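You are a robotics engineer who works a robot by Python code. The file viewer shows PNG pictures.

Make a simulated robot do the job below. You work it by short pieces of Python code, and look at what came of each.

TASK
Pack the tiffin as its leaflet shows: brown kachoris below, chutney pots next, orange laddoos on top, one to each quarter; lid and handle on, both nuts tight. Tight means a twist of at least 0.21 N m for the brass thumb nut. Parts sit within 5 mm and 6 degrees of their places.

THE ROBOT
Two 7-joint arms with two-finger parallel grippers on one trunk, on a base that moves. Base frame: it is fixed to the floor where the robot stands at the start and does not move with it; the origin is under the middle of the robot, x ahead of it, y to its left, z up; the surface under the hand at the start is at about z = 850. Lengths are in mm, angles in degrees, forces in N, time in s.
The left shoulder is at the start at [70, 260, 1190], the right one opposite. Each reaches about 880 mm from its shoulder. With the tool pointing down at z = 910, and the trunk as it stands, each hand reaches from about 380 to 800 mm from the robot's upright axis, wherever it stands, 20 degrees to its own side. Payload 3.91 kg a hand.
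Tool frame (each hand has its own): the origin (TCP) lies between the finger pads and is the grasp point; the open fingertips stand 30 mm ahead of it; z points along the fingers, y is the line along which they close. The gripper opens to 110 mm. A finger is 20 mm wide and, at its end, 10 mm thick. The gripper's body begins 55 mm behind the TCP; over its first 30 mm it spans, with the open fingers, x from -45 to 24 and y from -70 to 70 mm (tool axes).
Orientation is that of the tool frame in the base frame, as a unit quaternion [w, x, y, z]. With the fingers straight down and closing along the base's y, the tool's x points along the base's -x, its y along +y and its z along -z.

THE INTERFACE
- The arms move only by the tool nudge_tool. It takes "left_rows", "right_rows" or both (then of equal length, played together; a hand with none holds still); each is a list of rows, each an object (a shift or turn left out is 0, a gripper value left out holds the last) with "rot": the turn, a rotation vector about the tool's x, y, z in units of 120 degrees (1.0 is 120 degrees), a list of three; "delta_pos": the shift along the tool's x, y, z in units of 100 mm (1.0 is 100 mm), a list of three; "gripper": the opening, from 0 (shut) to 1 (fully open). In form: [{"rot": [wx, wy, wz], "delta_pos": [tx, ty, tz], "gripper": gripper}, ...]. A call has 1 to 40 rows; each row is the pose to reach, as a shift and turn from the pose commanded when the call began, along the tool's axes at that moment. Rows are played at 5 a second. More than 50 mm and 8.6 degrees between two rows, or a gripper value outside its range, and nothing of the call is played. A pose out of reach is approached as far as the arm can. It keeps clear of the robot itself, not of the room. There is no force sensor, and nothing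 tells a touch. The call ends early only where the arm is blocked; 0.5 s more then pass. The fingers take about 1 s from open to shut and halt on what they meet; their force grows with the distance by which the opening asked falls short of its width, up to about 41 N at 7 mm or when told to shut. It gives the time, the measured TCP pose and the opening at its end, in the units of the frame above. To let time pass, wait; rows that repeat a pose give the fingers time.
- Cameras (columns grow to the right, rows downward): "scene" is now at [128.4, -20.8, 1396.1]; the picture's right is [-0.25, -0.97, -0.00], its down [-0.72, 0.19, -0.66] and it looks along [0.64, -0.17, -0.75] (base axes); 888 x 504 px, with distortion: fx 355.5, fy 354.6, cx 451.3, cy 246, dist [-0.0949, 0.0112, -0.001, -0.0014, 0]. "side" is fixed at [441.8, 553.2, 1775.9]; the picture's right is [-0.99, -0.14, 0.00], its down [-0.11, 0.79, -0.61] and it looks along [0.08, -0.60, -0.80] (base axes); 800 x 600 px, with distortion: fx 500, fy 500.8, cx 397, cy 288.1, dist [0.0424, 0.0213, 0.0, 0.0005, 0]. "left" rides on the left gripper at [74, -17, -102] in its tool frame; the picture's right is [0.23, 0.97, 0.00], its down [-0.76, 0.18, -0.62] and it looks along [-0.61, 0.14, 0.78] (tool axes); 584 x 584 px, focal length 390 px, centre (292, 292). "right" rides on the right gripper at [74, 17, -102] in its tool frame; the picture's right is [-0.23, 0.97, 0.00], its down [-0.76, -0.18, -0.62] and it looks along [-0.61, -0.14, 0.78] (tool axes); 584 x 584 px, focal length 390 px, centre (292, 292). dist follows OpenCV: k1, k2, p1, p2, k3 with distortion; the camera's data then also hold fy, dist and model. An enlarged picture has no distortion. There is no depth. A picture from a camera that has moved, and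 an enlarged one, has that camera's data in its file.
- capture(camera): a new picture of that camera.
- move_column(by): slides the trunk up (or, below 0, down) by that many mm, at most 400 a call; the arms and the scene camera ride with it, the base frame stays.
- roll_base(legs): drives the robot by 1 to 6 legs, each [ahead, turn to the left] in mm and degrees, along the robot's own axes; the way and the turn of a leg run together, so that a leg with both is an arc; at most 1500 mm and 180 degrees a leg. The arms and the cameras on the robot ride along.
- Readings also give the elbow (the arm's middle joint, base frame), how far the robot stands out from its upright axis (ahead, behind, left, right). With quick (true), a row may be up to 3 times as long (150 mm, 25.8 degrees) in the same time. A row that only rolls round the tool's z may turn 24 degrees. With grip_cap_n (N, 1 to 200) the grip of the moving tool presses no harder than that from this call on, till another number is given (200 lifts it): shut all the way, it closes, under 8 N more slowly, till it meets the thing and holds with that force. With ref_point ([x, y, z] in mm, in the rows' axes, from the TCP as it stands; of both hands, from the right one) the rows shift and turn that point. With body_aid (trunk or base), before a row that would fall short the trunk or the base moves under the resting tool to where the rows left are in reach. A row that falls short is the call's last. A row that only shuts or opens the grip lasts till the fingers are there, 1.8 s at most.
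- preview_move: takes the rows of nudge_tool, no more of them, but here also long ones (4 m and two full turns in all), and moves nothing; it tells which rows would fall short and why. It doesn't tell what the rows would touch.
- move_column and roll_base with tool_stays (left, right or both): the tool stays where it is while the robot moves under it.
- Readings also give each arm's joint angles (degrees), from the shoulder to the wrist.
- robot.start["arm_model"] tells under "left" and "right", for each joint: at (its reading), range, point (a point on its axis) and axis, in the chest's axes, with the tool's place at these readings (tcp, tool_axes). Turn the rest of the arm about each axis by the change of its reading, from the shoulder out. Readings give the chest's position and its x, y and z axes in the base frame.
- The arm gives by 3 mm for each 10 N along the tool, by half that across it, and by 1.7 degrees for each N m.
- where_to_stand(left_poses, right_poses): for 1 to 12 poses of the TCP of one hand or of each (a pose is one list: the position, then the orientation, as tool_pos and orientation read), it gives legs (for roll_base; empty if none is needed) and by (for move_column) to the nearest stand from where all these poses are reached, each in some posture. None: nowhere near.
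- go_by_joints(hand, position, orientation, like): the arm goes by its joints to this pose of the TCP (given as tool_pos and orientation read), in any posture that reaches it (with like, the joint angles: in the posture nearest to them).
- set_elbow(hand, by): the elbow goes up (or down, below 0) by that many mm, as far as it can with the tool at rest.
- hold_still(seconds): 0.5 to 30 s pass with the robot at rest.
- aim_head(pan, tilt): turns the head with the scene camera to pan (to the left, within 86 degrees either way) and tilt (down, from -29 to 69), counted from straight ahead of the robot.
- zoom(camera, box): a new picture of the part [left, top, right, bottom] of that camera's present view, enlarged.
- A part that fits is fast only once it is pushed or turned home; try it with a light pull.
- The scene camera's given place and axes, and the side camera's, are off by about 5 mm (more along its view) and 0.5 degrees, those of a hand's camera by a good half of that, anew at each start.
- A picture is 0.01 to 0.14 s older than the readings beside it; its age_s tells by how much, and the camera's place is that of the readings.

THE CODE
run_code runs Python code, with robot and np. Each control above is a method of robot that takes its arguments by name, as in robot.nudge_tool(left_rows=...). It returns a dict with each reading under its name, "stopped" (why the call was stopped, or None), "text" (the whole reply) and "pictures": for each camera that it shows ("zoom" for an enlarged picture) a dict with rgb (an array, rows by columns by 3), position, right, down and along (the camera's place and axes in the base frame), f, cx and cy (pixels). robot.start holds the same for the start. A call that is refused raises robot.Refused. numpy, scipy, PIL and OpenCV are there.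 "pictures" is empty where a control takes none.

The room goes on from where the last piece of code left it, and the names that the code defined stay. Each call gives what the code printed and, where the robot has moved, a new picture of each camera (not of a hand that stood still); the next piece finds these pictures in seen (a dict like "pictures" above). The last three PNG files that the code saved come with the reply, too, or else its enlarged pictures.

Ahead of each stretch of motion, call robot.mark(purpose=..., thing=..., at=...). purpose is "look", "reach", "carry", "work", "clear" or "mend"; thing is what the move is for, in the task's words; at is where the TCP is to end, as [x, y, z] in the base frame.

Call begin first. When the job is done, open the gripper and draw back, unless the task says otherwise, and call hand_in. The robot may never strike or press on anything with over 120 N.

Request:
begin()

```text
The code runs in /workdir/runs/start0.
time_s: 0.0
left_tool_pos: [316.1, -22.0, 1192.7]
left_orientation: [0.0, -0.001, 1.0, 0.0]
left_gripper_width: 109.9
left_joint angles: [137.6, 0.7, -85.7, 113.4, -70.4, 44.5, -147.3]
left_elbow: [323.5, 236.4, 1469.8]
right_tool_pos: [378.3, -513.2, 1191.5]
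right_orientation: [-0.001, -0.001, 1.0, 0.0]
right_gripper_width: 109.9
right_joint angles: [-5.6, 134.5, 11.2, 106.9, -77.2, 42.8, 118.8]
right_elbow: [127.3, -526.6, 1454.3]
trunk travel left (down, up): [-700.0, 240.0]
robot x, y, heading: [-0.7, 4.5, 0.1]
stands out: [430.0, 284.0, 323.0, 607.0]
chest position: [-0.6, -0.7, 1190.1]
chest axes: [[1.0, 0.0, -0.0001], [0.0, 1.0, 0.0002], [0.0001, -0.0002, 1.0]]
head pan, tilt: [-14.7, 48.3]
at 0 s; pictures: scene, right, left, side
```

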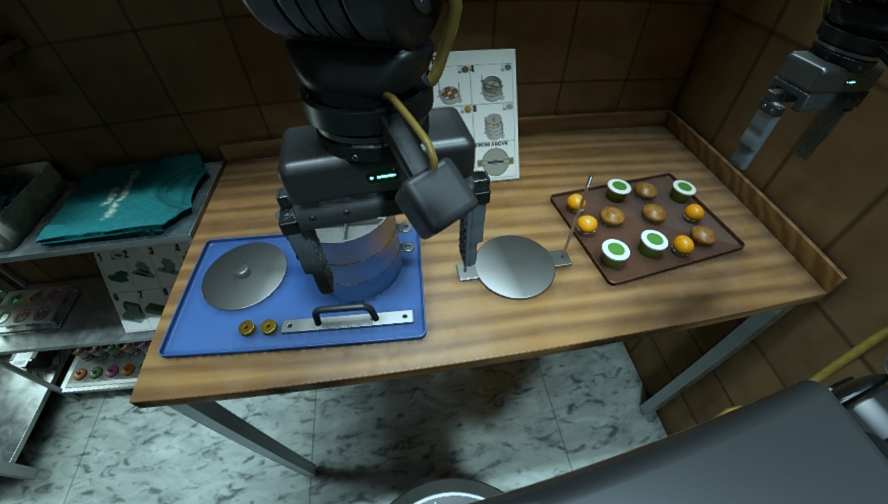

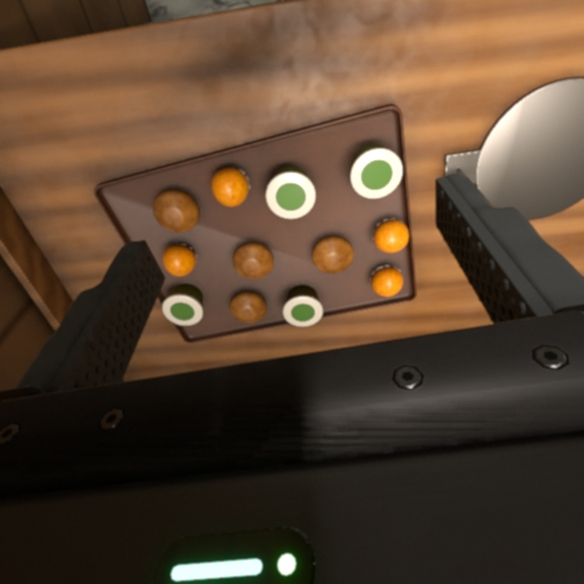

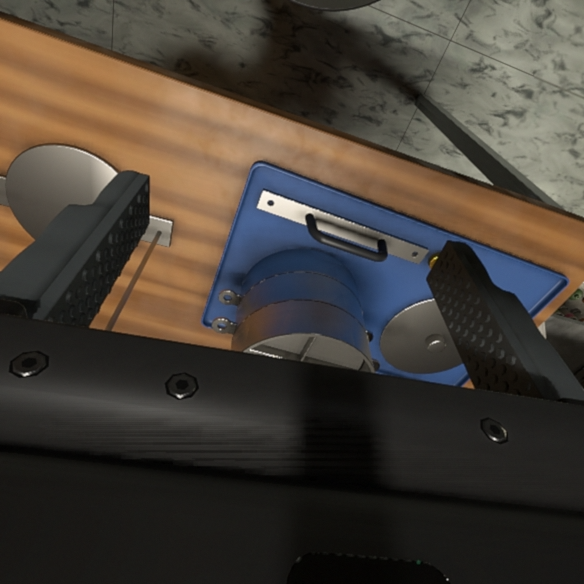

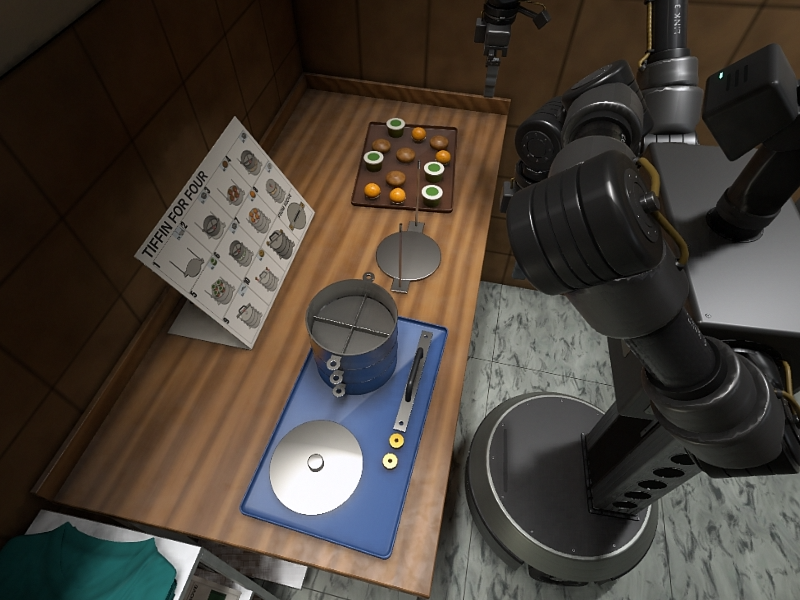

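```python
from PIL import Image
import cv2
print(robot.start.keys())
def save(p,name): Image.fromarray(p['rgb']).save(name)
r=robot.zoom(camera='side',box=[125,110,325,360]); z=r['pictures']['zoom']; save(z,'a.png'); print({k:v for k,v in z.items() if k!='rgb'}, z['rgb'].shape)
r=robot.zoom(camera='side',box=[290,200,460,420]); z=r['pictures']['zoom']; save(z,'b.png')
r=robot.zoom(camera='scene',box=[420,40,540,190]); z=r['pictures']['zoom']; save(z,'c.png')
print(robot.start['arm_model'])
```

```text
dict_keys(['stopped', 'text', 'time_s', 'left_tool_pos', 'left_orientation', 'left_gripper_width', 'left_joint angles', 'left_elbow', 'right_tool_pos', 'right_orientation', 'right_gripper_width', 'right_joint angles', 'right_elbow', 'trunk travel left (down, up)', 'robot x, y, heading', 'stands out', 'chest position', 'chest axes', 'head pan, tilt', 'pictures', 'arm_model'])
{'position': array([ 441.8,  553.2, 1775.9]), 'right': array([-0.9906, -0.1367,  0.    ]), 'down': array([-0.1088,  0.7884, -0.6054]), 'along': array([ 0.0827, -0.5997, -0.7959]), 'f': 1211.3, 'cx': 811.6, 'cy': 427.8, 'age_s': 0.063} (602, 800, 3)
{'left': {'at': [137.56, 0.7, -85.73, 113.43, -70.42, 44.46, -147.26], 'range': [[-66.0, 170.0], [-23.0, 147.0], [-147.0, 147.0], [2.0, 144.0], [-84.0, 84.0], [-115.0, 115.0], [-172.0, 172.0]], 'point': [[69.9, 188.1, 0.0], [69.9, 260.4, 0.0], [146.4, 261.8, 83.8], [323.7, 234.2, 281.1], [270.1, 8.8, 247.4], [315.8, -20.6, 192.1], [315.8, -20.6, 137.1]], 'axis': [[0.0, -1.0, 0.0002], [-0.7381, 0.0002, 0.6747], [-0.6747, -0.0124, -0.738], [0.7366, -0.0746, -0.6722], [-0.6005, 0.3852, -0.7008], [0.5401, 0.8416, -0.0002], [-0.0003, 0.0004, 1.0]], 'slides': [False, False, False, False, False, False, False], 'tcp': [315.9, -20.7, 2.1], 'tool_axes': [[-1.0, -0.0009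, -0.0003], [-0.0009, 1.0, -0.0004], [0.0003, -0.0004, -1.0]]}, 'right': {'at': [-5.57, 134.48, 11.18, 106.94, -77.2, 42.8, 118.81], 'range': [[-66.0, 170.0], [-23.0, 147.0], [-147.0, 147.0], [2.0, 144.0], [-84.0, 84.0], [-115.0, 115.0], [-172.0, 172.0]], 'point': [[69.9, -187.5, 0.1], [69.9, -259.9, 0.1], [77.6, -340.9, 79.3], [126.2, -525.6, 265.4], [352.3, -467.1, 248.8], [377.7, -513.3, 191.9], [377.7, -513.3, 136.9]], 'axis': [[0.0, -1.0, 0.0002], [-0.9953, 0.0, 0.0969], [0.0679, -0.7133, 0.6976], [-0.1252, 0.6876, 0.7152], [0.3534, -0.6427, 0.6797], [0.8763, 0.4818, 0.0], [0.0002, -0.0003, -1.0]], 'slides': [False, False, False, False, False, False, False], 'tcp': [377.8, -513.3, 1.9], 'tool_axes': [[-1.0, 0.0001, -0.0002], [0.0001, 1.0, -0.0003], [0.0002, -0.0003, -1.0]]}}
at 0 s; pictures: a.png, b.png, c.png
```

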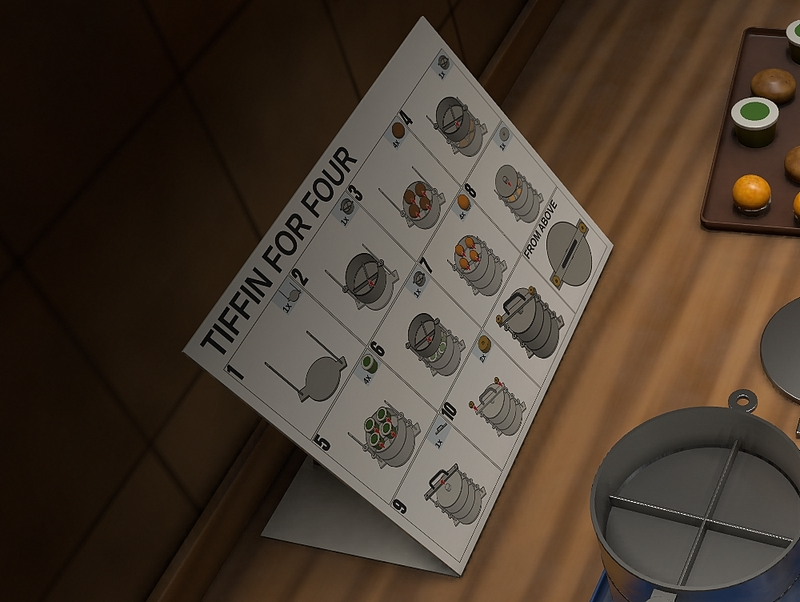

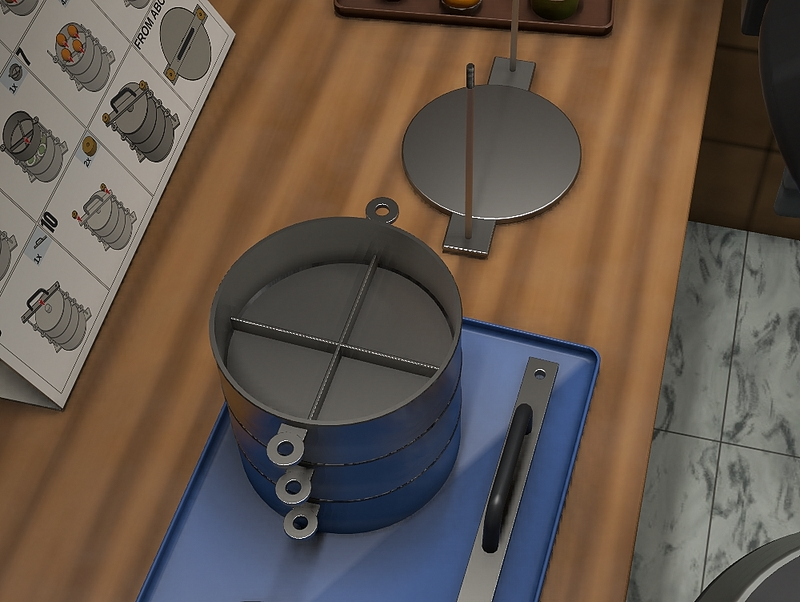

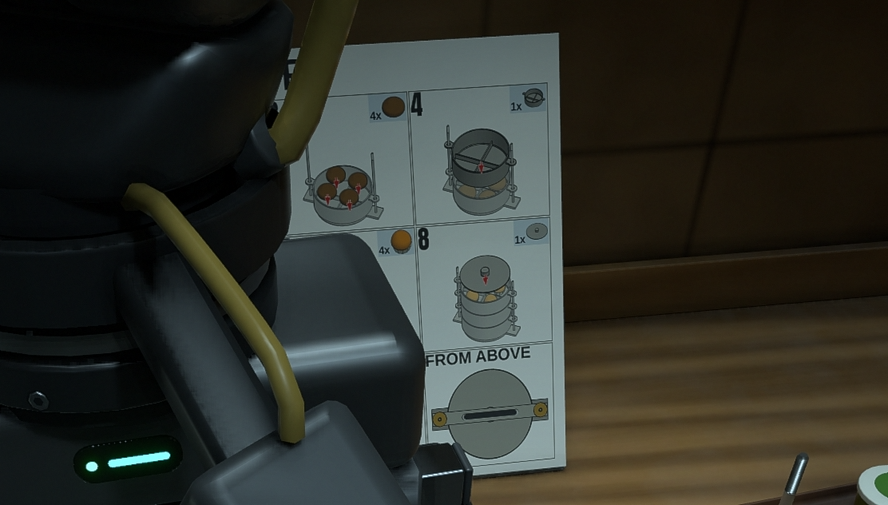

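```python
import numpy as np
from scipy.spatial.transform import Rotation as Rot
def ray(p,u,v):
    if 'dist' in p and p['dist'] is not None:
        K=np.array([[p['f'],0,p['cx']],[0,p.get('fy',p['f']),p['cy']],[0,0,1.]])
        x,y=cv2.undistortPointsIter(np.array([[[u,v]]],float),K,np.array(p['dist'],float),None,None,(3,50,1e-9))[0,0]
    else:
        x=(u-p['cx'])/p['f']; y=(v-p['cy'])/p.get('fy',p['f'])
    d=x*np.array(p['right'])+y*np.array(p['down'])+np.array(p['along'])
    return np.array(p['position'],float), d/np.linalg.norm(d)
def onz(p,u,v,z):
    o,d=ray(p,u,v); return o+d*(z-o[2])/d[2]
def proj(p,P):
    P=np.atleast_2d(np.array(P,float))-np.array(p['position'])
    x=P@np.array(p['right']); y=P@np.array(p['down']); z=P@np.array(p['along'])
    x=x/z;y=y/z
    if 'dist' in p and p['dist'] is not None:
        k1,k2,p1,p2,k3=p['dist']; r2=x*x+y*y; f=1+k1*r2+k2*r2**2+k3*r2**3
        x,y=x*f+2*p1*x*y+p2*(r2+2*x*x), y*f+p1*(r2+2*y*y)+2*p2*x*y
    return np.stack([x*p['f']+p['cx'],y*p.get('fy',p['f'])+p['cy']],1)
def tri(obs):
    A=np.zeros((3,3));b=np.zeros(3);rs=[]
    for p,u,v in obs:
        o,d=ray(p,u,v);M=np.eye(3)-np.outer(d,d);A+=M;b+=M@o;rs.append((o,M))
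    X=np.linalg.solve(A,b)
    return X,[round(float(np.linalg.norm(M@(X-o))),2) for o,M in rs]
def zoom(cam,box,name=None):
    z=robot.zoom(camera=cam,box=[int(b) for b in box])['pictures']['zoom']
    if name: save(z,name)
    return z
np.set_printoptions(precision=1,suppress=True)
S0=robot.start['pictures']
print({k:v for k,v in S0['scene'].items() if k!='rgb'})
# rectify leaflet using several high zooms
side=S0['side']
zA=zoom('side',[125,110,325,360])
cor=np.array([[184,352],[421,16],[613,247],[460,575]],float)
W,H=1500,1100
Hm=cv2.getPerspectiveTransform(np.float32([[0,0],[W,0],[W,H],[0,H]]),np.float32(cor))
gx,gy=np.meshgrid(np.arange(W),np.arange(H))
pts=cv2.perspectiveTransform(np.stack([gx,gy],-1).reshape(1,-1,2).astype(np.float32),Hm)[0]
xn=(pts[:,0]-zA['cx'])/zA['f'];yn=(pts[:,1]-zA['cy'])/zA['f']
out=np.zeros((H*W,3),np.uint8)
for box in [[125,200,258,300],[160,110,293,210],[200,170,333,270],[170,260,303,360]]:
    z=zoom('side',box)
    u=xn*z['f']+z['cx'];v=yn*z['f']+z['cy']
    ok=(u>1)&(v>1)&(u<z['rgb'].shape[1]-2)&(v<z['rgb'].shape[0]-2)
    im=cv2.remap(z['rgb'],u.reshape(H,W).astype(np.float32),v.reshape(H,W).astype(np.float32),cv2.INTER_CUBIC).reshape(-1,3)
    out[ok]=im[ok]
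out=np.clip(out.reshape(H,W,3).astype(float)*1.8,0,255).astype(np.uint8)
Image.fromarray(out).save('leaf.png')
```

```text
{'position': array([ 128.4,  -20.8, 1396.1]), 'right': array([-0.3, -1. , -0. ]), 'down': array([-0.7,  0.2, -0.7]), 'along': array([ 0.6, -0.2, -0.7]), 'f': 355.5, 'cx': 451.3, 'cy': 246.0, 'fy': 354.6, 'dist': array([-0.1,  0. , -0. , -0. ,  0. ]), 'model': 'radial', 'age_s': 0.029}
at 0 s; pictures: leaf.png
```

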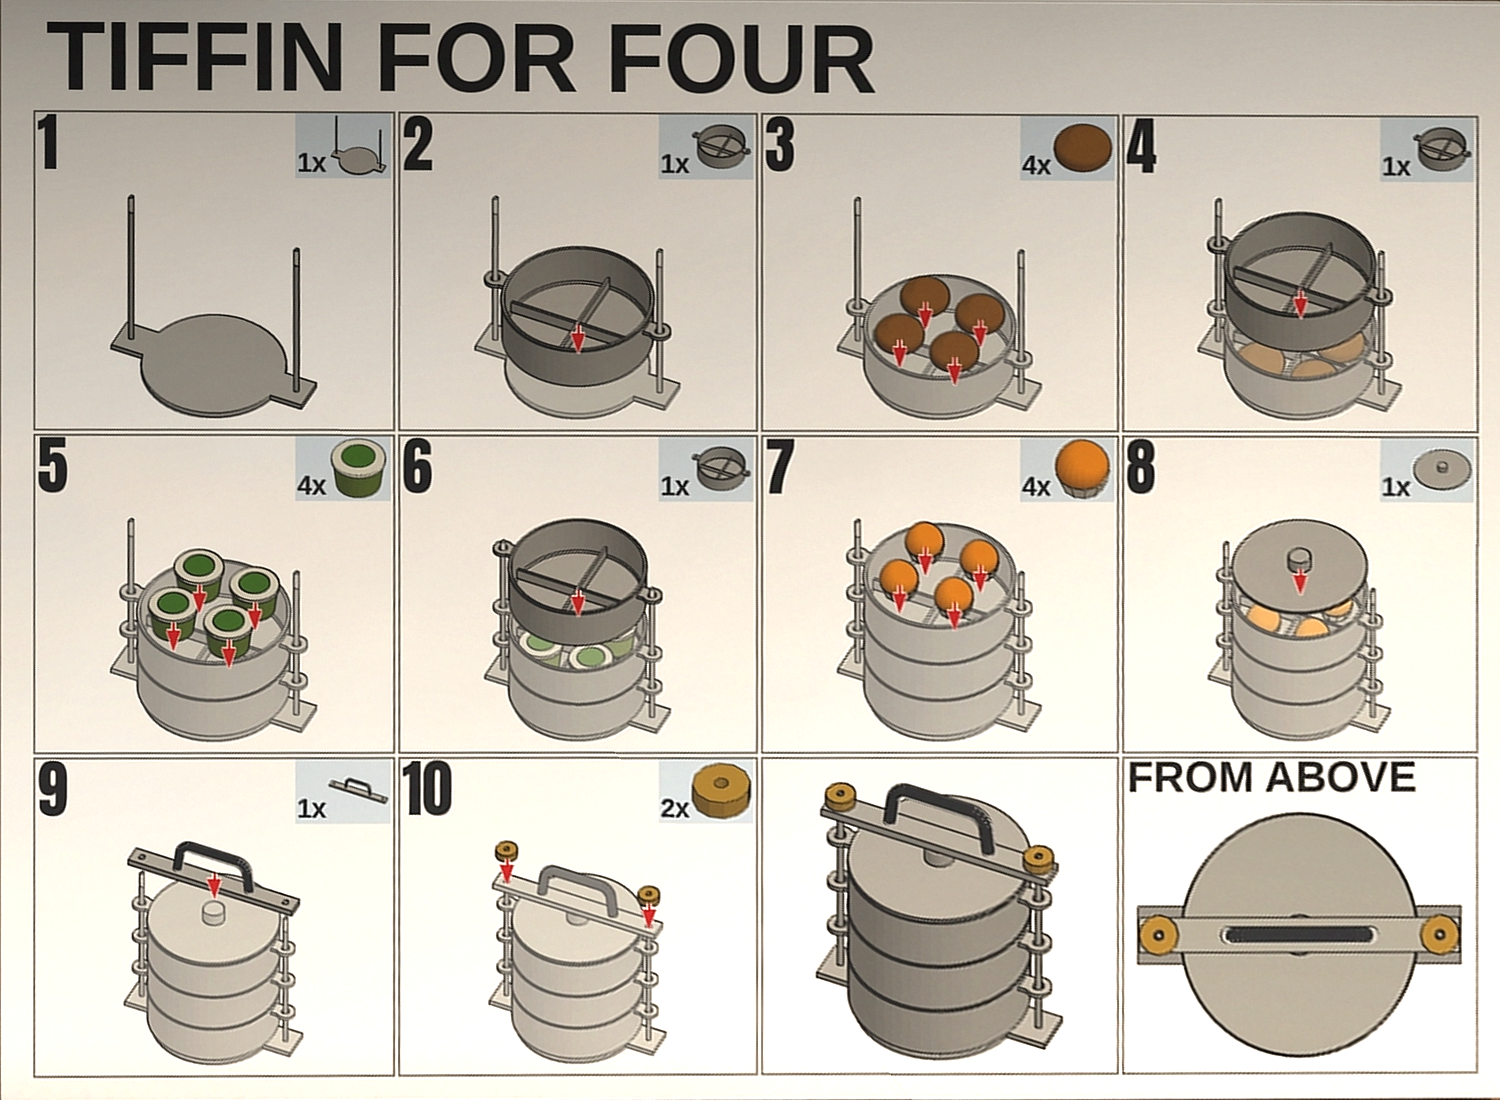

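```python
Zs1=zoom('side',[340,150,500,300],'a.png')
Zc1=zoom('scene',[440,165,620,310],'b.png')
Zl1=zoom('left',[0,130,220,350],'c.png')
for z in (Zs1,Zc1,Zl1): print(z['rgb'].shape,z['f'])
```

```text
(602, 800, 3) 2015.2
(505, 888, 3) 1200.6
(584, 584, 3) 1035.5
at 0 s; pictures: a.png, b.png, c.png
```

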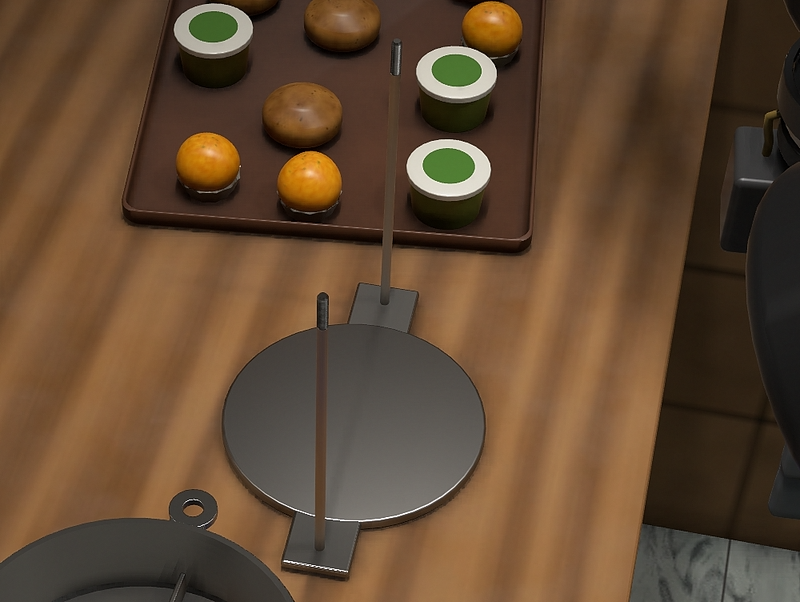

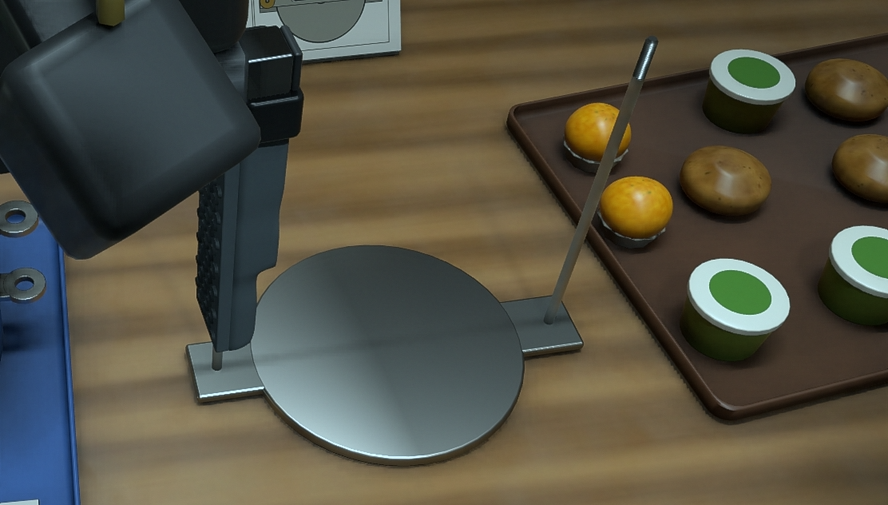

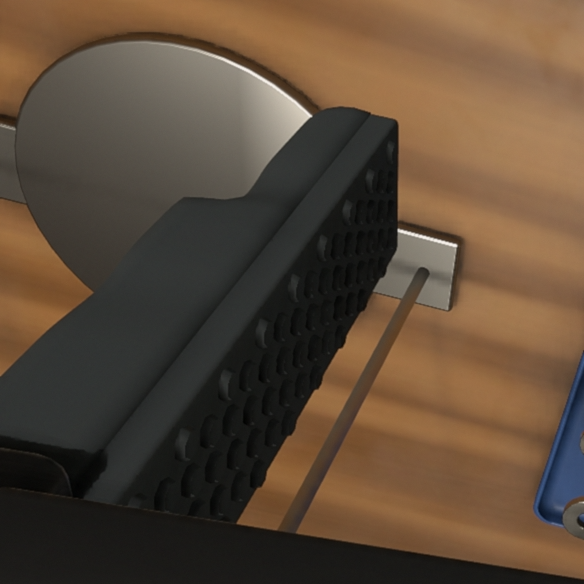

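```python
print('rodL foot',tri([(Zs1,319.5,547),(Zc1,217,367),(Zl1,424,272)]), tri([(Zs1,319.5,547),(Zc1,217,367)]))
print('rodR foot',tri([(Zs1,385,302),(Zc1,550,320)]))
print('rodR top',tri([(Zs1,397,42),(Zc1,652,41)]))
print('pot',tri([(Zs1,448.5,165),(Zc1,740,291)]))
print('pot',tri([(Zs1,213,27),(Zc1,753,72)]))
Zs2=zoom('side',[280,260,460,420],'a.png')
Zc2=zoom('scene',[190,200,430,350],'b.png')
Zl2=zoom('left',[195,150,465,420],'c.png')
```

```text
rodL foot (array([ 531.6, -150.8,  847.5]), [1.18, 3.58, 4.2]) (array([ 532.5, -154.9,  843.9]), [0.04, 0.04])
rodR foot (array([ 517.4, -358.7,  842.1]), [0.05, 0.05])
rodR top (array([ 516.8, -358. , 1049. ]), [0.69, 0.69])
pot (array([ 487.3, -456. ,  874.6]), [0.88, 0.88])
pot (array([ 665.1, -578.9,  872. ]), [0.55, 0.55])
at 0 s; pictures: a.png, b.png, c.png
```

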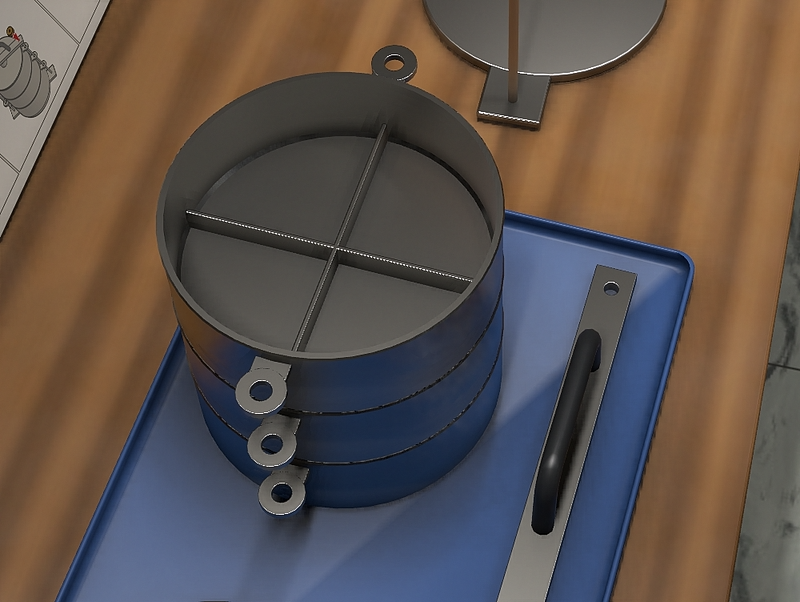

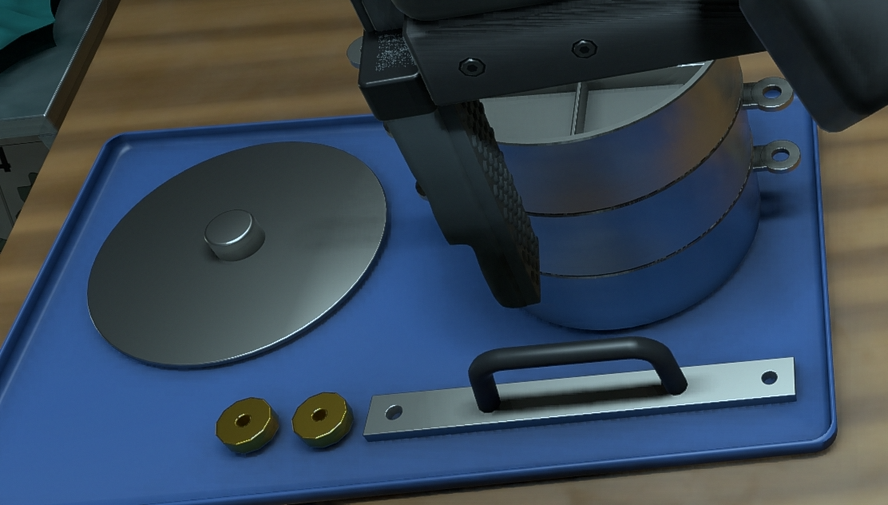

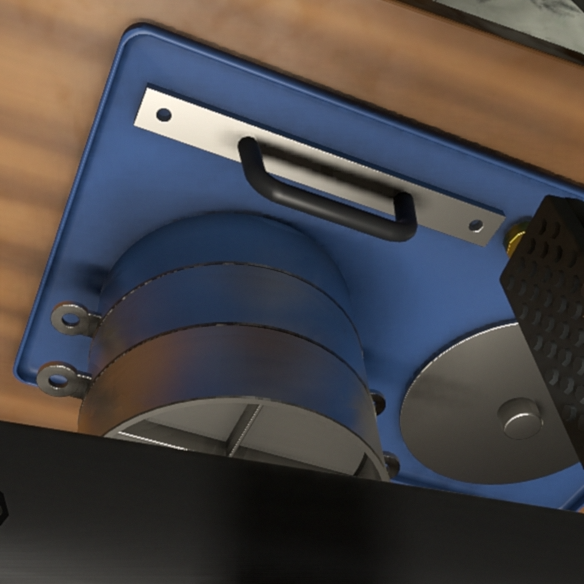

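```python
Zs3=zoom('side',[260,400,430,530],'a.png')
Zs4=zoom('side',[340,110,475,215],'b.png')
Zr1=zoom('right',[130,90,450,410],'c.png')
print('handleR hole',tri([(Zs2,611,288.5),(Zc2,769.5,377.5),(Zl2,164,115)]),tri([(Zs2,611,288.5),(Zc2,769.5,377.5)]))
print('ear1R',tri([(Zc2,780.5,155.5),(Zl2,71,319)]))
print('ear2R',tri([(Zc2,772,92),(Zl2,58,380)]))
```

```text
handleR hole (array([456.3, -18.9, 854.3]), [1.55, 4.39, 5.1]) (array([458. , -23. , 849.9]), [0.49, 0.49])
ear1R (array([489.7, -45.5, 998.2]), [3.96, 3.96])
ear2R (array([ 431.3,  -42.8, 1098.4]), [2.74, 2.74])
at 0 s; pictures: a.png, b.png, c.png
```

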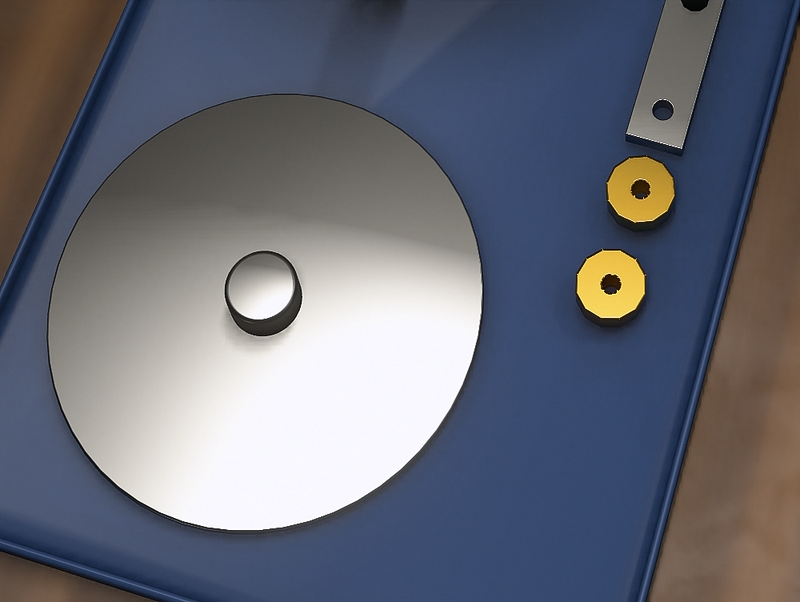

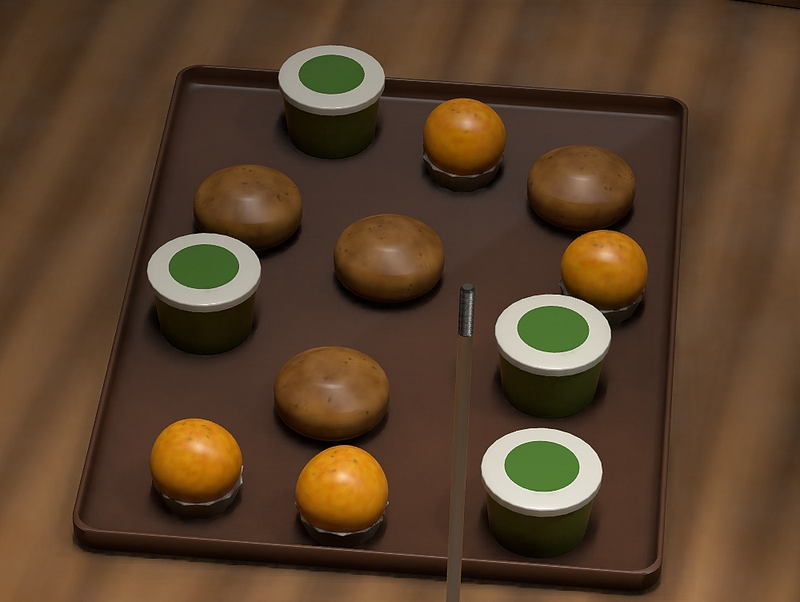

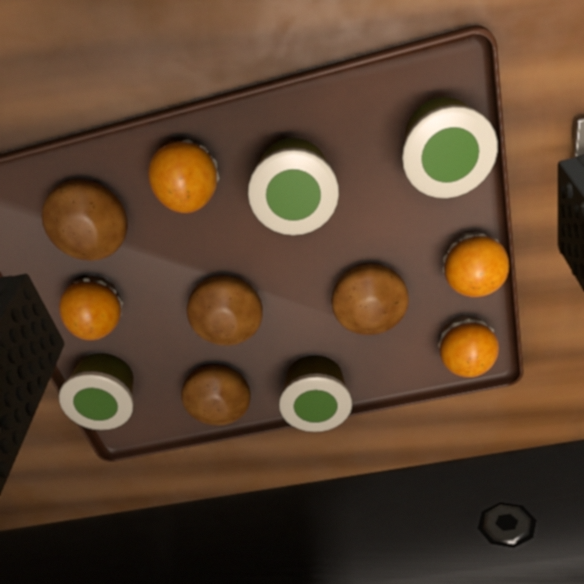

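```python
Zc3=zoom('scene',[545,165,750,290],'a.png')
Zr2=zoom('right',[420,60,584,224],'b.png')
Zc4=zoom('scene',[190,235,330,345],'c.png')
```

```text
at 0 s; pictures: a.png, b.png, c.png
```

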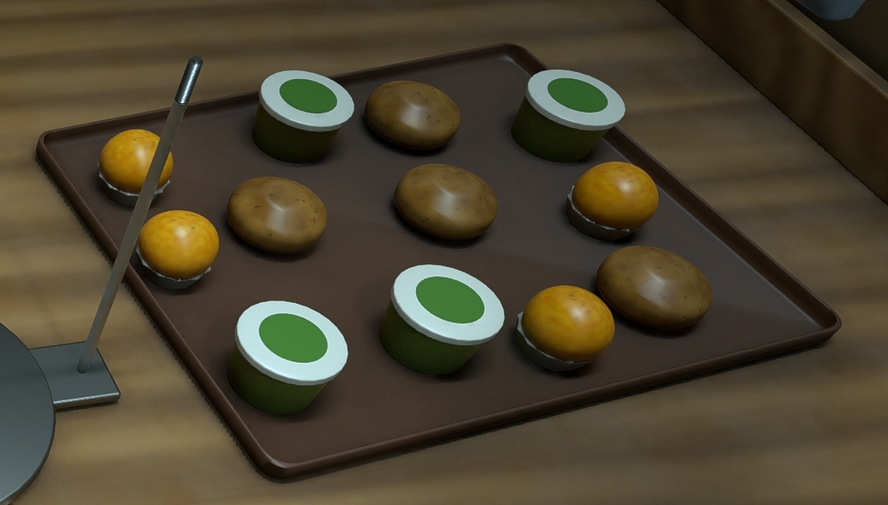

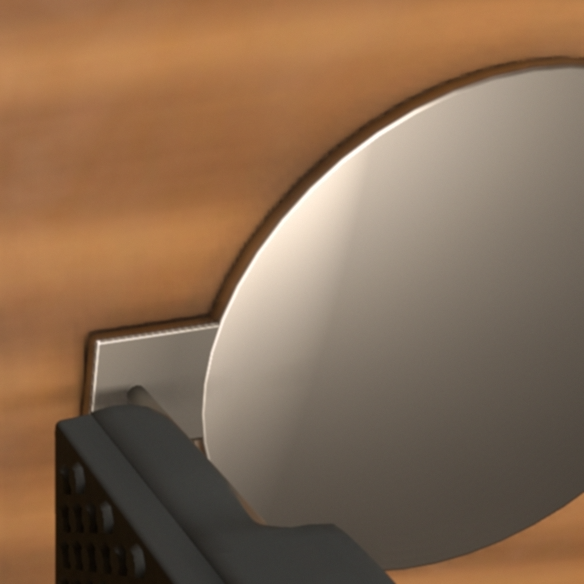

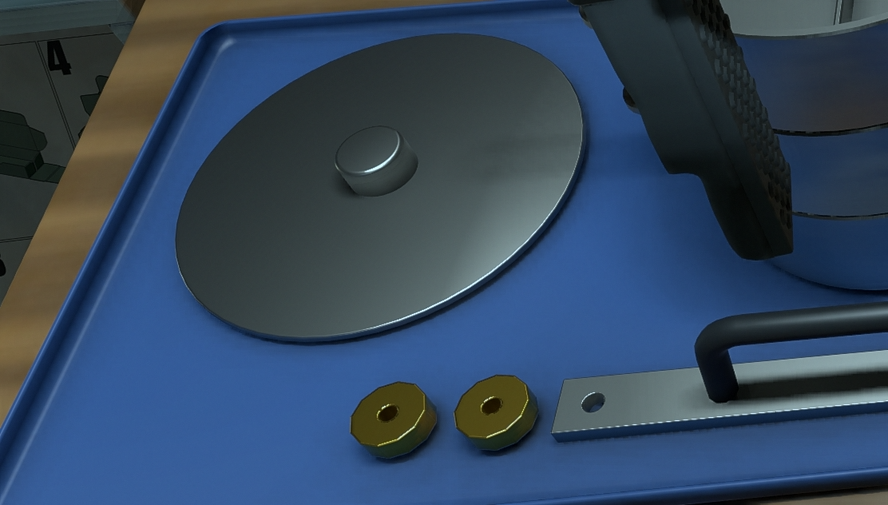

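```python
from scipy.optimize import least_squares
CAMS=['scene','side','left','right']
CAL={c:np.zeros(6) for c in CAMS}
def camR(p):
    R=np.stack([p['right'],p['down'],p['along']],1).astype(float)
    U,_,Vt=np.linalg.svd(R); return U@Vt
def cor(p,cam,c=None):
    c=CAL[cam] if c is None else c
    R=camR(p); R2=R@Rot.from_rotvec(np.radians(c[3:])).as_matrix()
    q=dict(p); q['position']=np.array(p['position'])+R@c[:3]; q['right'],q['down'],q['along']=R2.T
    return q
def green(p,u,v,rad=40):
    im=p['rgb'].astype(float)
    m=((im[...,1]>1.25*im[...,0])&(im[...,1]>1.3*im[...,2])&(im[...,1]>70)).astype(np.uint8)
    n,lab,st,cen=cv2.connectedComponentsWithStats(m)
    l=lab[int(v),int(u)]
    return tuple(cen[l]) if l>0 else None
OBS=[]  # name, cam, pic, u, v, sigma(px)
def add(name,cam,p,u,v,s=1.0):
    OBS.append((name,cam,{k:x for k,x in p.items() if k!='rgb'},u,v,s))
for nm,a,b,c in [('P1',(542,466),(293,338),(450,155)),('P2',(553,329),(449,299),(293,194)),('P3',(204,266),(308,96),(315,406)),('P4',(331,74),(577,95),(95,404))]:
    add(nm,'side',Zs4,*green(Zs4,*a),.7);add(nm,'scene',Zc3,*green(Zc3,*b),.7);add(nm,'right',Zr1,*green(Zr1,*c),.7)
add('rodLf','side',Zs1,319.5,546.5);add('rodLf','scene',Zc1,217,366.5);add('rodLf','left',Zl1,423.5,272.5)
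add('rodRf','side',Zs1,385,301.5);add('rodRf','scene',Zc1,550,319.5);add('rodRf','right',Zr2,136,394,2)
add('rodRt','side',Zs4,467.5,288);add('rodRt','scene',Zc3,195,62)
add('tabRc','side',Zs1,419.5,290);add('tabRc','scene',Zc1,582,342.5);add('tabRc','right',Zr2,97,341,2)
add('tabLc','side',Zs1,349,570);add('tabLc','scene',Zc1,198,398.5);add('tabLc','left',Zl1,457.5,244)
add('tabLd','side',Zs1,282.5,561);add('tabLd','scene',Zc1,186.5,345.5);add('tabLd','left',Zl1,449,310)
add('hR','side',Zs2,611,288.5);add('hR','scene',Zc2,769.5,377.5);add('hR','left',Zl2,164,115)
add('hL','side',Zs3,663,110);add('hL','scene',Zc4,593.5,402);add('hL','left',Zl2,476,225.5)
add('n1','side',Zs3,640.5,189);add('n1','scene',Zc4,491.5,405.5)
add('n2','side',Zs3,611,284);add('n2','scene',Zc4,387,412.5)
add('knob','side',Zs3,262,286.5);add('knob','scene',Zc4,368,150);add('knob','left',Zl2,522,423.5,1.5)
add('e1R','scene',Zc2,780.5,154.5);add('e1R','left',Zl2,71,319)
add('e2R','scene',Zc2,772,91.5);add('e2R','left',Zl2,58,380)
PTS={}
def bundle(extra=None,verbose=True):
    names=sorted(set(o[0] for o in OBS))
    X0=[]
    for n in names:
        X0.append(PTS[n] if n in PTS else tri([(cor(o[2],o[1]),o[3],o[4]) for o in OBS if o[0]==n])[0])
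    x0=np.concatenate([CAL[c] for c in CAMS]+X0)
    sig={'scene':[3,3,5,.35,.35,.35],'side':[3,3,5,.35,.35,.35],'left':[1.8,1.8,3,.2,.2,.2],'right':[1.8,1.8,3,.2,.2,.2]}
    def f(x,det=False):
        C={c:x[6*i:6*i+6] for i,c in enumerate(CAMS)}; P={n:x[24+3*i:27+3*i] for i,n in enumerate(names)}
        r=[];D=[]
        for n,c,p,u,v,s in OBS:
            q=cor(p,c,C[c]); e=proj(q,P[n])[0]-[u,v]
            dist=np.linalg.norm(P[n]-q['position'])
            mmpx=dist/p['f']
            ss=np.hypot(s,0.4/mmpx)
            r+=list(e/ss); D.append((n,c,e*mmpx))
        for c in CAMS: r+=list(C[c]/sig[c])
        if extra: r+=list(extra(P))
        return D if det else np.array(r)
    s=least_squares(f,x0,loss='soft_l1',f_scale=2)
    for i,c in enumerate(CAMS): CAL[c]=s.x[6*i:6*i+6]
    for i,n in enumerate(names): PTS[n]=s.x[24+3*i:27+3*i]
    if verbose:
        for c in CAMS: print(c,np.round(CAL[c],2).tolist())
        D=f(s.x,True)
        for n in names: print(n,PTS[n],[ (c[:2],round(float(np.linalg.norm(e)),1)) for m,c,e in D if m==n])
def extra(P):
    r=[(P['rodLf'][2]-P['rodRf'][2])/.3,(P['hL'][2]-P['hR'][2])/.3,(P['n1'][2]-P['n2'][2])/.3]
    r+=[(P['P1'][2]-P[k][2])/.3 for k in ('P2','P3','P4')]
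    r+=[(P['rodLf'][2]-P[k][2])/.3 for k in ('tabRc','tabLc','tabLd')]
    r+=list((P['rodRt']-P['rodRf'])[:2]/.5)
    r+=[(np.linalg.norm(P['hL']-P['hR'])-np.linalg.norm(P['rodLf']-P['rodRf']))/.3]
    return r
bundle(extra)
```

```text
scene [-2.66, -1.68, -7.73, 0.03, -0.32, -0.36]
side [0.11, 0.37, -0.93, 0.01, 0.15, 0.03]
left [-1.71, -0.09, 2.16, -0.07, -0.13, 0.07]
right [0.18, -0.94, -0.7, 0.11, 0.06, -0.09]
P1 [ 483.  -443.3  886.9] [('si', 0.1), ('sc', 0.2), ('ri', 0.2)]
P2 [ 486.6 -539.3  886.8] [('si', 0.2), ('sc', 0.1), ('ri', 0.1)]
P3 [ 657.8 -562.1  886.9] [('si', 0.1), ('sc', 0.1), ('ri', 0.1)]
P4 [ 617.9 -724.4  886.8] [('si', 0.1), ('sc', 0.1), ('ri', 0.1)]
e1R [569.6 -47.2 909.7] [('sc', 0.1), ('le', 0.1)]
e2R [570.  -47.4 961.5] [('sc', 0.1), ('le', 0.1)]
hL [482.6 182.1 859.6] [('si', 0.2), ('sc', 0.3), ('le', 0.7)]
hR [454.3 -16.8 859.5] [('si', 0.3), ('sc', 0.3), ('le', 0.3)]
knob [624.2 278.2 874.4] [('si', 0.1), ('sc', 0.4), ('le', 1.3)]
n1 [486.7 217.9 866. ] [('si', 0.1), ('sc', 0.2)]
n2 [493.1 256.7 866.1] [('si', 0.1), ('sc', 0.2)]
rodLf [ 528.4 -147.   855.2] [('si', 0.2), ('sc', 0.2), ('le', 0.3)]
rodRf [ 512.9 -347.3  855.2] [('si', 0.5), ('sc', 0.9), ('ri', 0.4)]
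rodRt [ 512.8 -347.4 1058.6] [('si', 0.2), ('sc', 0.2)]
tabLc [ 509.2 -131.4  855.2] [('si', 0.7), ('sc', 0.9), ('le', 0.2)]
tabLd [ 547.6 -134.1  855.1] [('si', 0.5), ('sc', 0.2), ('le', 0.3)]
tabRc [ 492.6 -359.3  855.2] [('si', 0.6), ('sc', 0.7), ('ri', 0.4)]
at 0 s; pictures: none, as the robot has not moved
```

```python
q=cor(Zs2,'side')
for nm,(u,v),z in [('e3R',(394,62.5),1013.5),('e3L',(261,390.5),1013.5),('e2L',(272,442),961.5),('e1L',(282,492),909.7)]:
    print(nm,onz(q,u,v,z))
Zs5=zoom('side',[300,265,410,365],'a.png')
Zs6=zoom('side',[310,340,390,410],'b.png')
Zc5=zoom('scene',[310,205,430,305],'c.png')
```

```text
e3R [ 577.1  -41.5 1013.5]
e3L [ 604.9  155.1 1013.5]
e2L [605.  154.3 961.5]
e1L [604.7 155.3 909.7]
at 0 s; pictures: a.png, b.png, c.png
```

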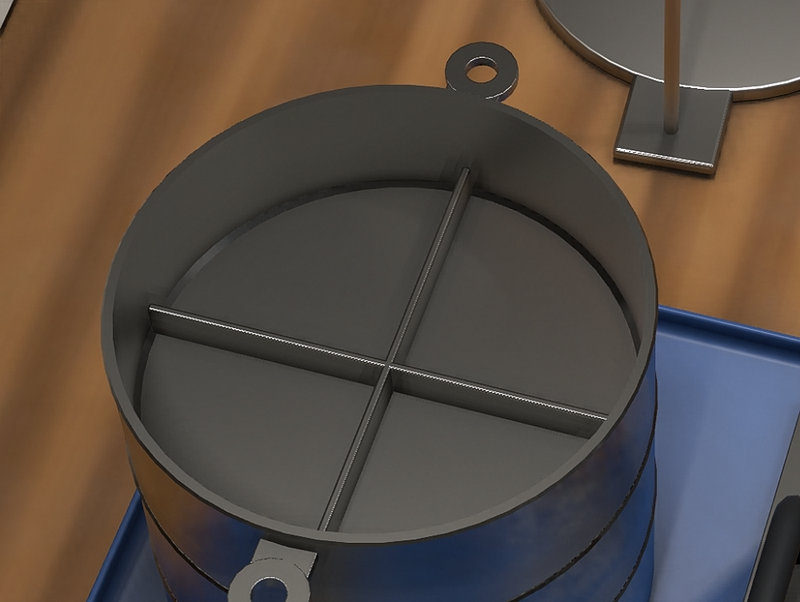

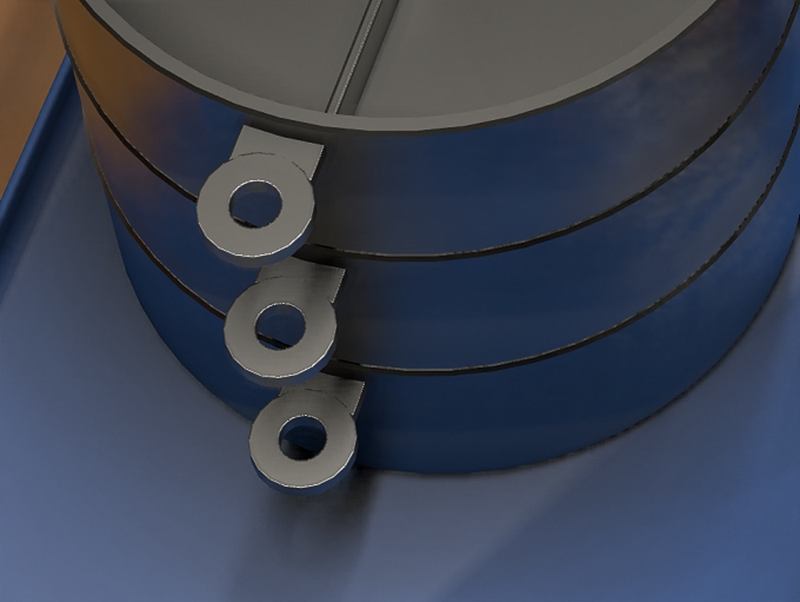

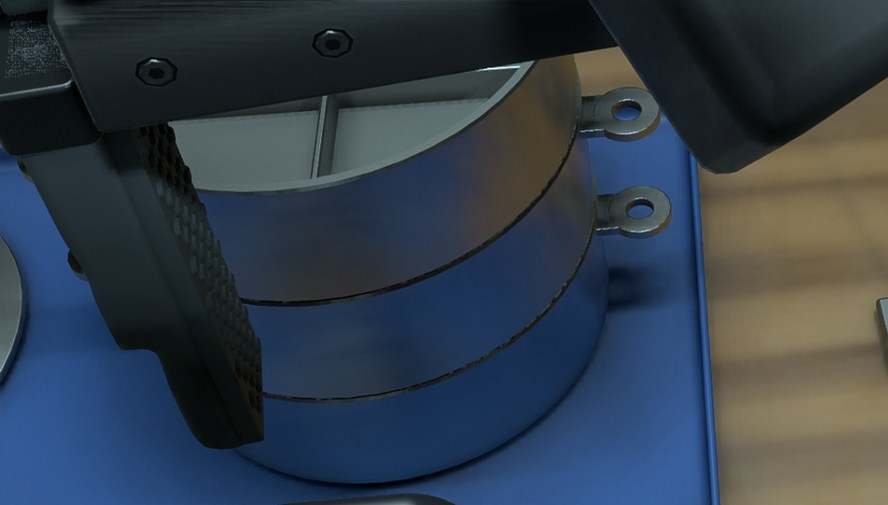

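```python
OBS[:]=[o for o in OBS if not (o[0] in('e1R','e2R') and o[1]=='scene')]
add('e1R','scene',Zc5,640.5,208.5);add('e2R','scene',Zc5,626.5,110.5)
add('e3R','side',Zs5,481.5,69.5);add('e3L','side',Zs6,255,204);add('e2L','side',Zs6,280,326.5);add('e1L','side',Zs6,302.5,437.5)
PTS.update(e3R=np.array([577,-45,1010.]),e3L=np.array([605,155,1010.]),e2L=np.array([605,155,960.]),e1L=np.array([605,155,905.]))
def extra2(P):
    r=extra(P); L=np.linalg.norm(P['rodLf']-P['rodRf'])
    for i in '123':
        r+=[(P['e%sL'%i][2]-P['e%sR'%i][2])/.3,(np.linalg.norm(P['e%sL'%i]-P['e%sR'%i])-L)/.3]
    for s in 'LR':
        r+=list((P['e1'+s]-P['e2'+s])[:2]/.7)+list((P['e3'+s]-P['e2'+s])[:2]/.7)
    r+=[(P['e3L'][2]-2*P['e2L'][2]+P['e1L'][2])/.3]
    return r
bundle(extra2)
def fitcirc(P):
    P=np.array(P)[:,:2];A=np.c_[2*P,np.ones(len(P))];s=np.linalg.lstsq(A,(P**2).sum(1),rcond=None)[0]
    r=np.sqrt(s[2]+s[0]**2+s[1]**2);return s[:2],round(r,2),np.round(np.abs(np.linalg.norm(P-s[:2],axis=1)-r).max(),2)
q=cor(Zs5,'side')
rim=[(101,330),(131,228),(240,123),(400,85),(560,131),(640,222),(658,310),(608,440),(500,515),(370,543),(230,513),(135,436)]
for z in (1005,1010,1015,1020): print(z,fitcirc([onz(q,u,v,z) for u,v in rim]))
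print('ear mid',(PTS['e3L']+PTS['e3R'])/2)
q6=cor(Zs6,'side');z=PTS['e3L'][2]
print('hole',np.linalg.norm(onz(q6,229.5,204,z)-onz(q6,281,204,z)),'ear',np.linalg.norm(onz(q6,197,204,z)-onz(q6,314,204,z)))
for z in (965,970,975,980): print(z,[onz(q,u,v,z) for u,v in [(389,366),(150,309),(467,169)]])
```

```text
scene [-2.89, -1.68, -7.73, 0.02, -0.31, -0.37]
side [0.12, 0.41, -1.01, 0.0, 0.15, 0.03]
left [-1.84, -0.13, 2.12, -0.08, -0.12, 0.08]
right [0.21, -0.92, -0.74, 0.11, 0.06, -0.09]
P1 [ 483.  -443.3  886.8] [('si', 0.1), ('sc', 0.2), ('ri', 0.2)]
P2 [ 486.6 -539.3  886.8] [('si', 0.2), ('sc', 0.1), ('ri', 0.1)]
P3 [ 657.9 -562.1  886.9] [('si', 0.1), ('sc', 0.1), ('ri', 0.1)]
P4 [ 618.  -724.4  886.8] [('si', 0.0), ('sc', 0.1), ('ri', 0.1)]
e1L [606.8 151.  899.6] [('si', 0.0)]
e1R [578.4 -47.8 899.6] [('le', 0.4), ('sc', 0.3)]
e2L [606.7 151.1 952.7] [('si', 0.0)]
e2R [578.5 -47.8 952.7] [('le', 0.1), ('sc', 0.1)]
e3L [ 606.7  151.  1005.7] [('si', 0.0)]
e3R [ 578.5  -47.8 1005.7] [('si', 0.1)]
hL [482.6 182.1 859.6] [('si', 0.2), ('sc', 0.3), ('le', 0.7)]
hR [454.3 -16.7 859.5] [('si', 0.3), ('sc', 0.3), ('le', 0.2)]
knob [624.2 278.3 874.4] [('si', 0.1), ('sc', 0.4), ('le', 1.2)]
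n1 [486.6 218.  866. ] [('si', 0.1), ('sc', 0.2)]
n2 [493.  256.7 866. ] [('si', 0.1), ('sc', 0.2)]
rodLf [ 528.4 -147.   855.2] [('si', 0.3), ('sc', 0.2), ('le', 0.3)]
rodRf [ 513.  -347.3  855.2] [('si', 0.5), ('sc', 0.9), ('ri', 0.4)]
rodRt [ 512.9 -347.3 1058.6] [('si', 0.2), ('sc', 0.2)]
tabLc [ 509.2 -131.4  855.2] [('si', 0.7), ('sc', 0.9), ('le', 0.3)]
tabLd [ 547.6 -134.   855.1] [('si', 0.5), ('sc', 0.2), ('le', 0.4)]
tabRc [ 492.6 -359.3  855.2] [('si', 0.7), ('sc', 0.8), ('ri', 0.4)]
1005 (array([593.7,  46.4]), np.float64(85.4), np.float64(0.78))
1010 (array([592.7,  49.6]), np.float64(84.85), np.float64(0.77))
1015 (array([591.7,  52.9]), np.float64(84.29), np.float64(0.77))
1020 (array([590.8,  56.2]), np.float64(83.74), np.float64(0.76))
ear mid [ 592.6   51.6 1005.7]
hole 10.35437081410426 ear 23.5235276535534
965 [array([594.5,  44.1, 965. ]), array([675.4,  33. , 965. ]), array([583.3, -36.7, 965. ])]
970 [array([593.6,  47.2, 970. ]), array([673.9,  36.2, 970. ]), array([582.5, -33.1, 970. ])]
975 [array([592.7,  50.4, 975. ]), array([672.5,  39.4, 975. ]), array([581.6, -29.5, 975. ])]
980 [array([591.7,  53.5, 980. ]), array([671. ,  42.6, 980. ]), array([580.7, -25.8, 980. ])]
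at 0 s; pictures: none, as the robot has not moved
```

```python
Zg1=zoom('scene',[715,0,888,180],'a.png')
Zg2=zoom('side',[455,0,565,105],'b.png')
Zg3=zoom('scene',[230,0,520,300],'c.png')
```

```text
at 0 s; pictures: a.png, b.png, c.png
```

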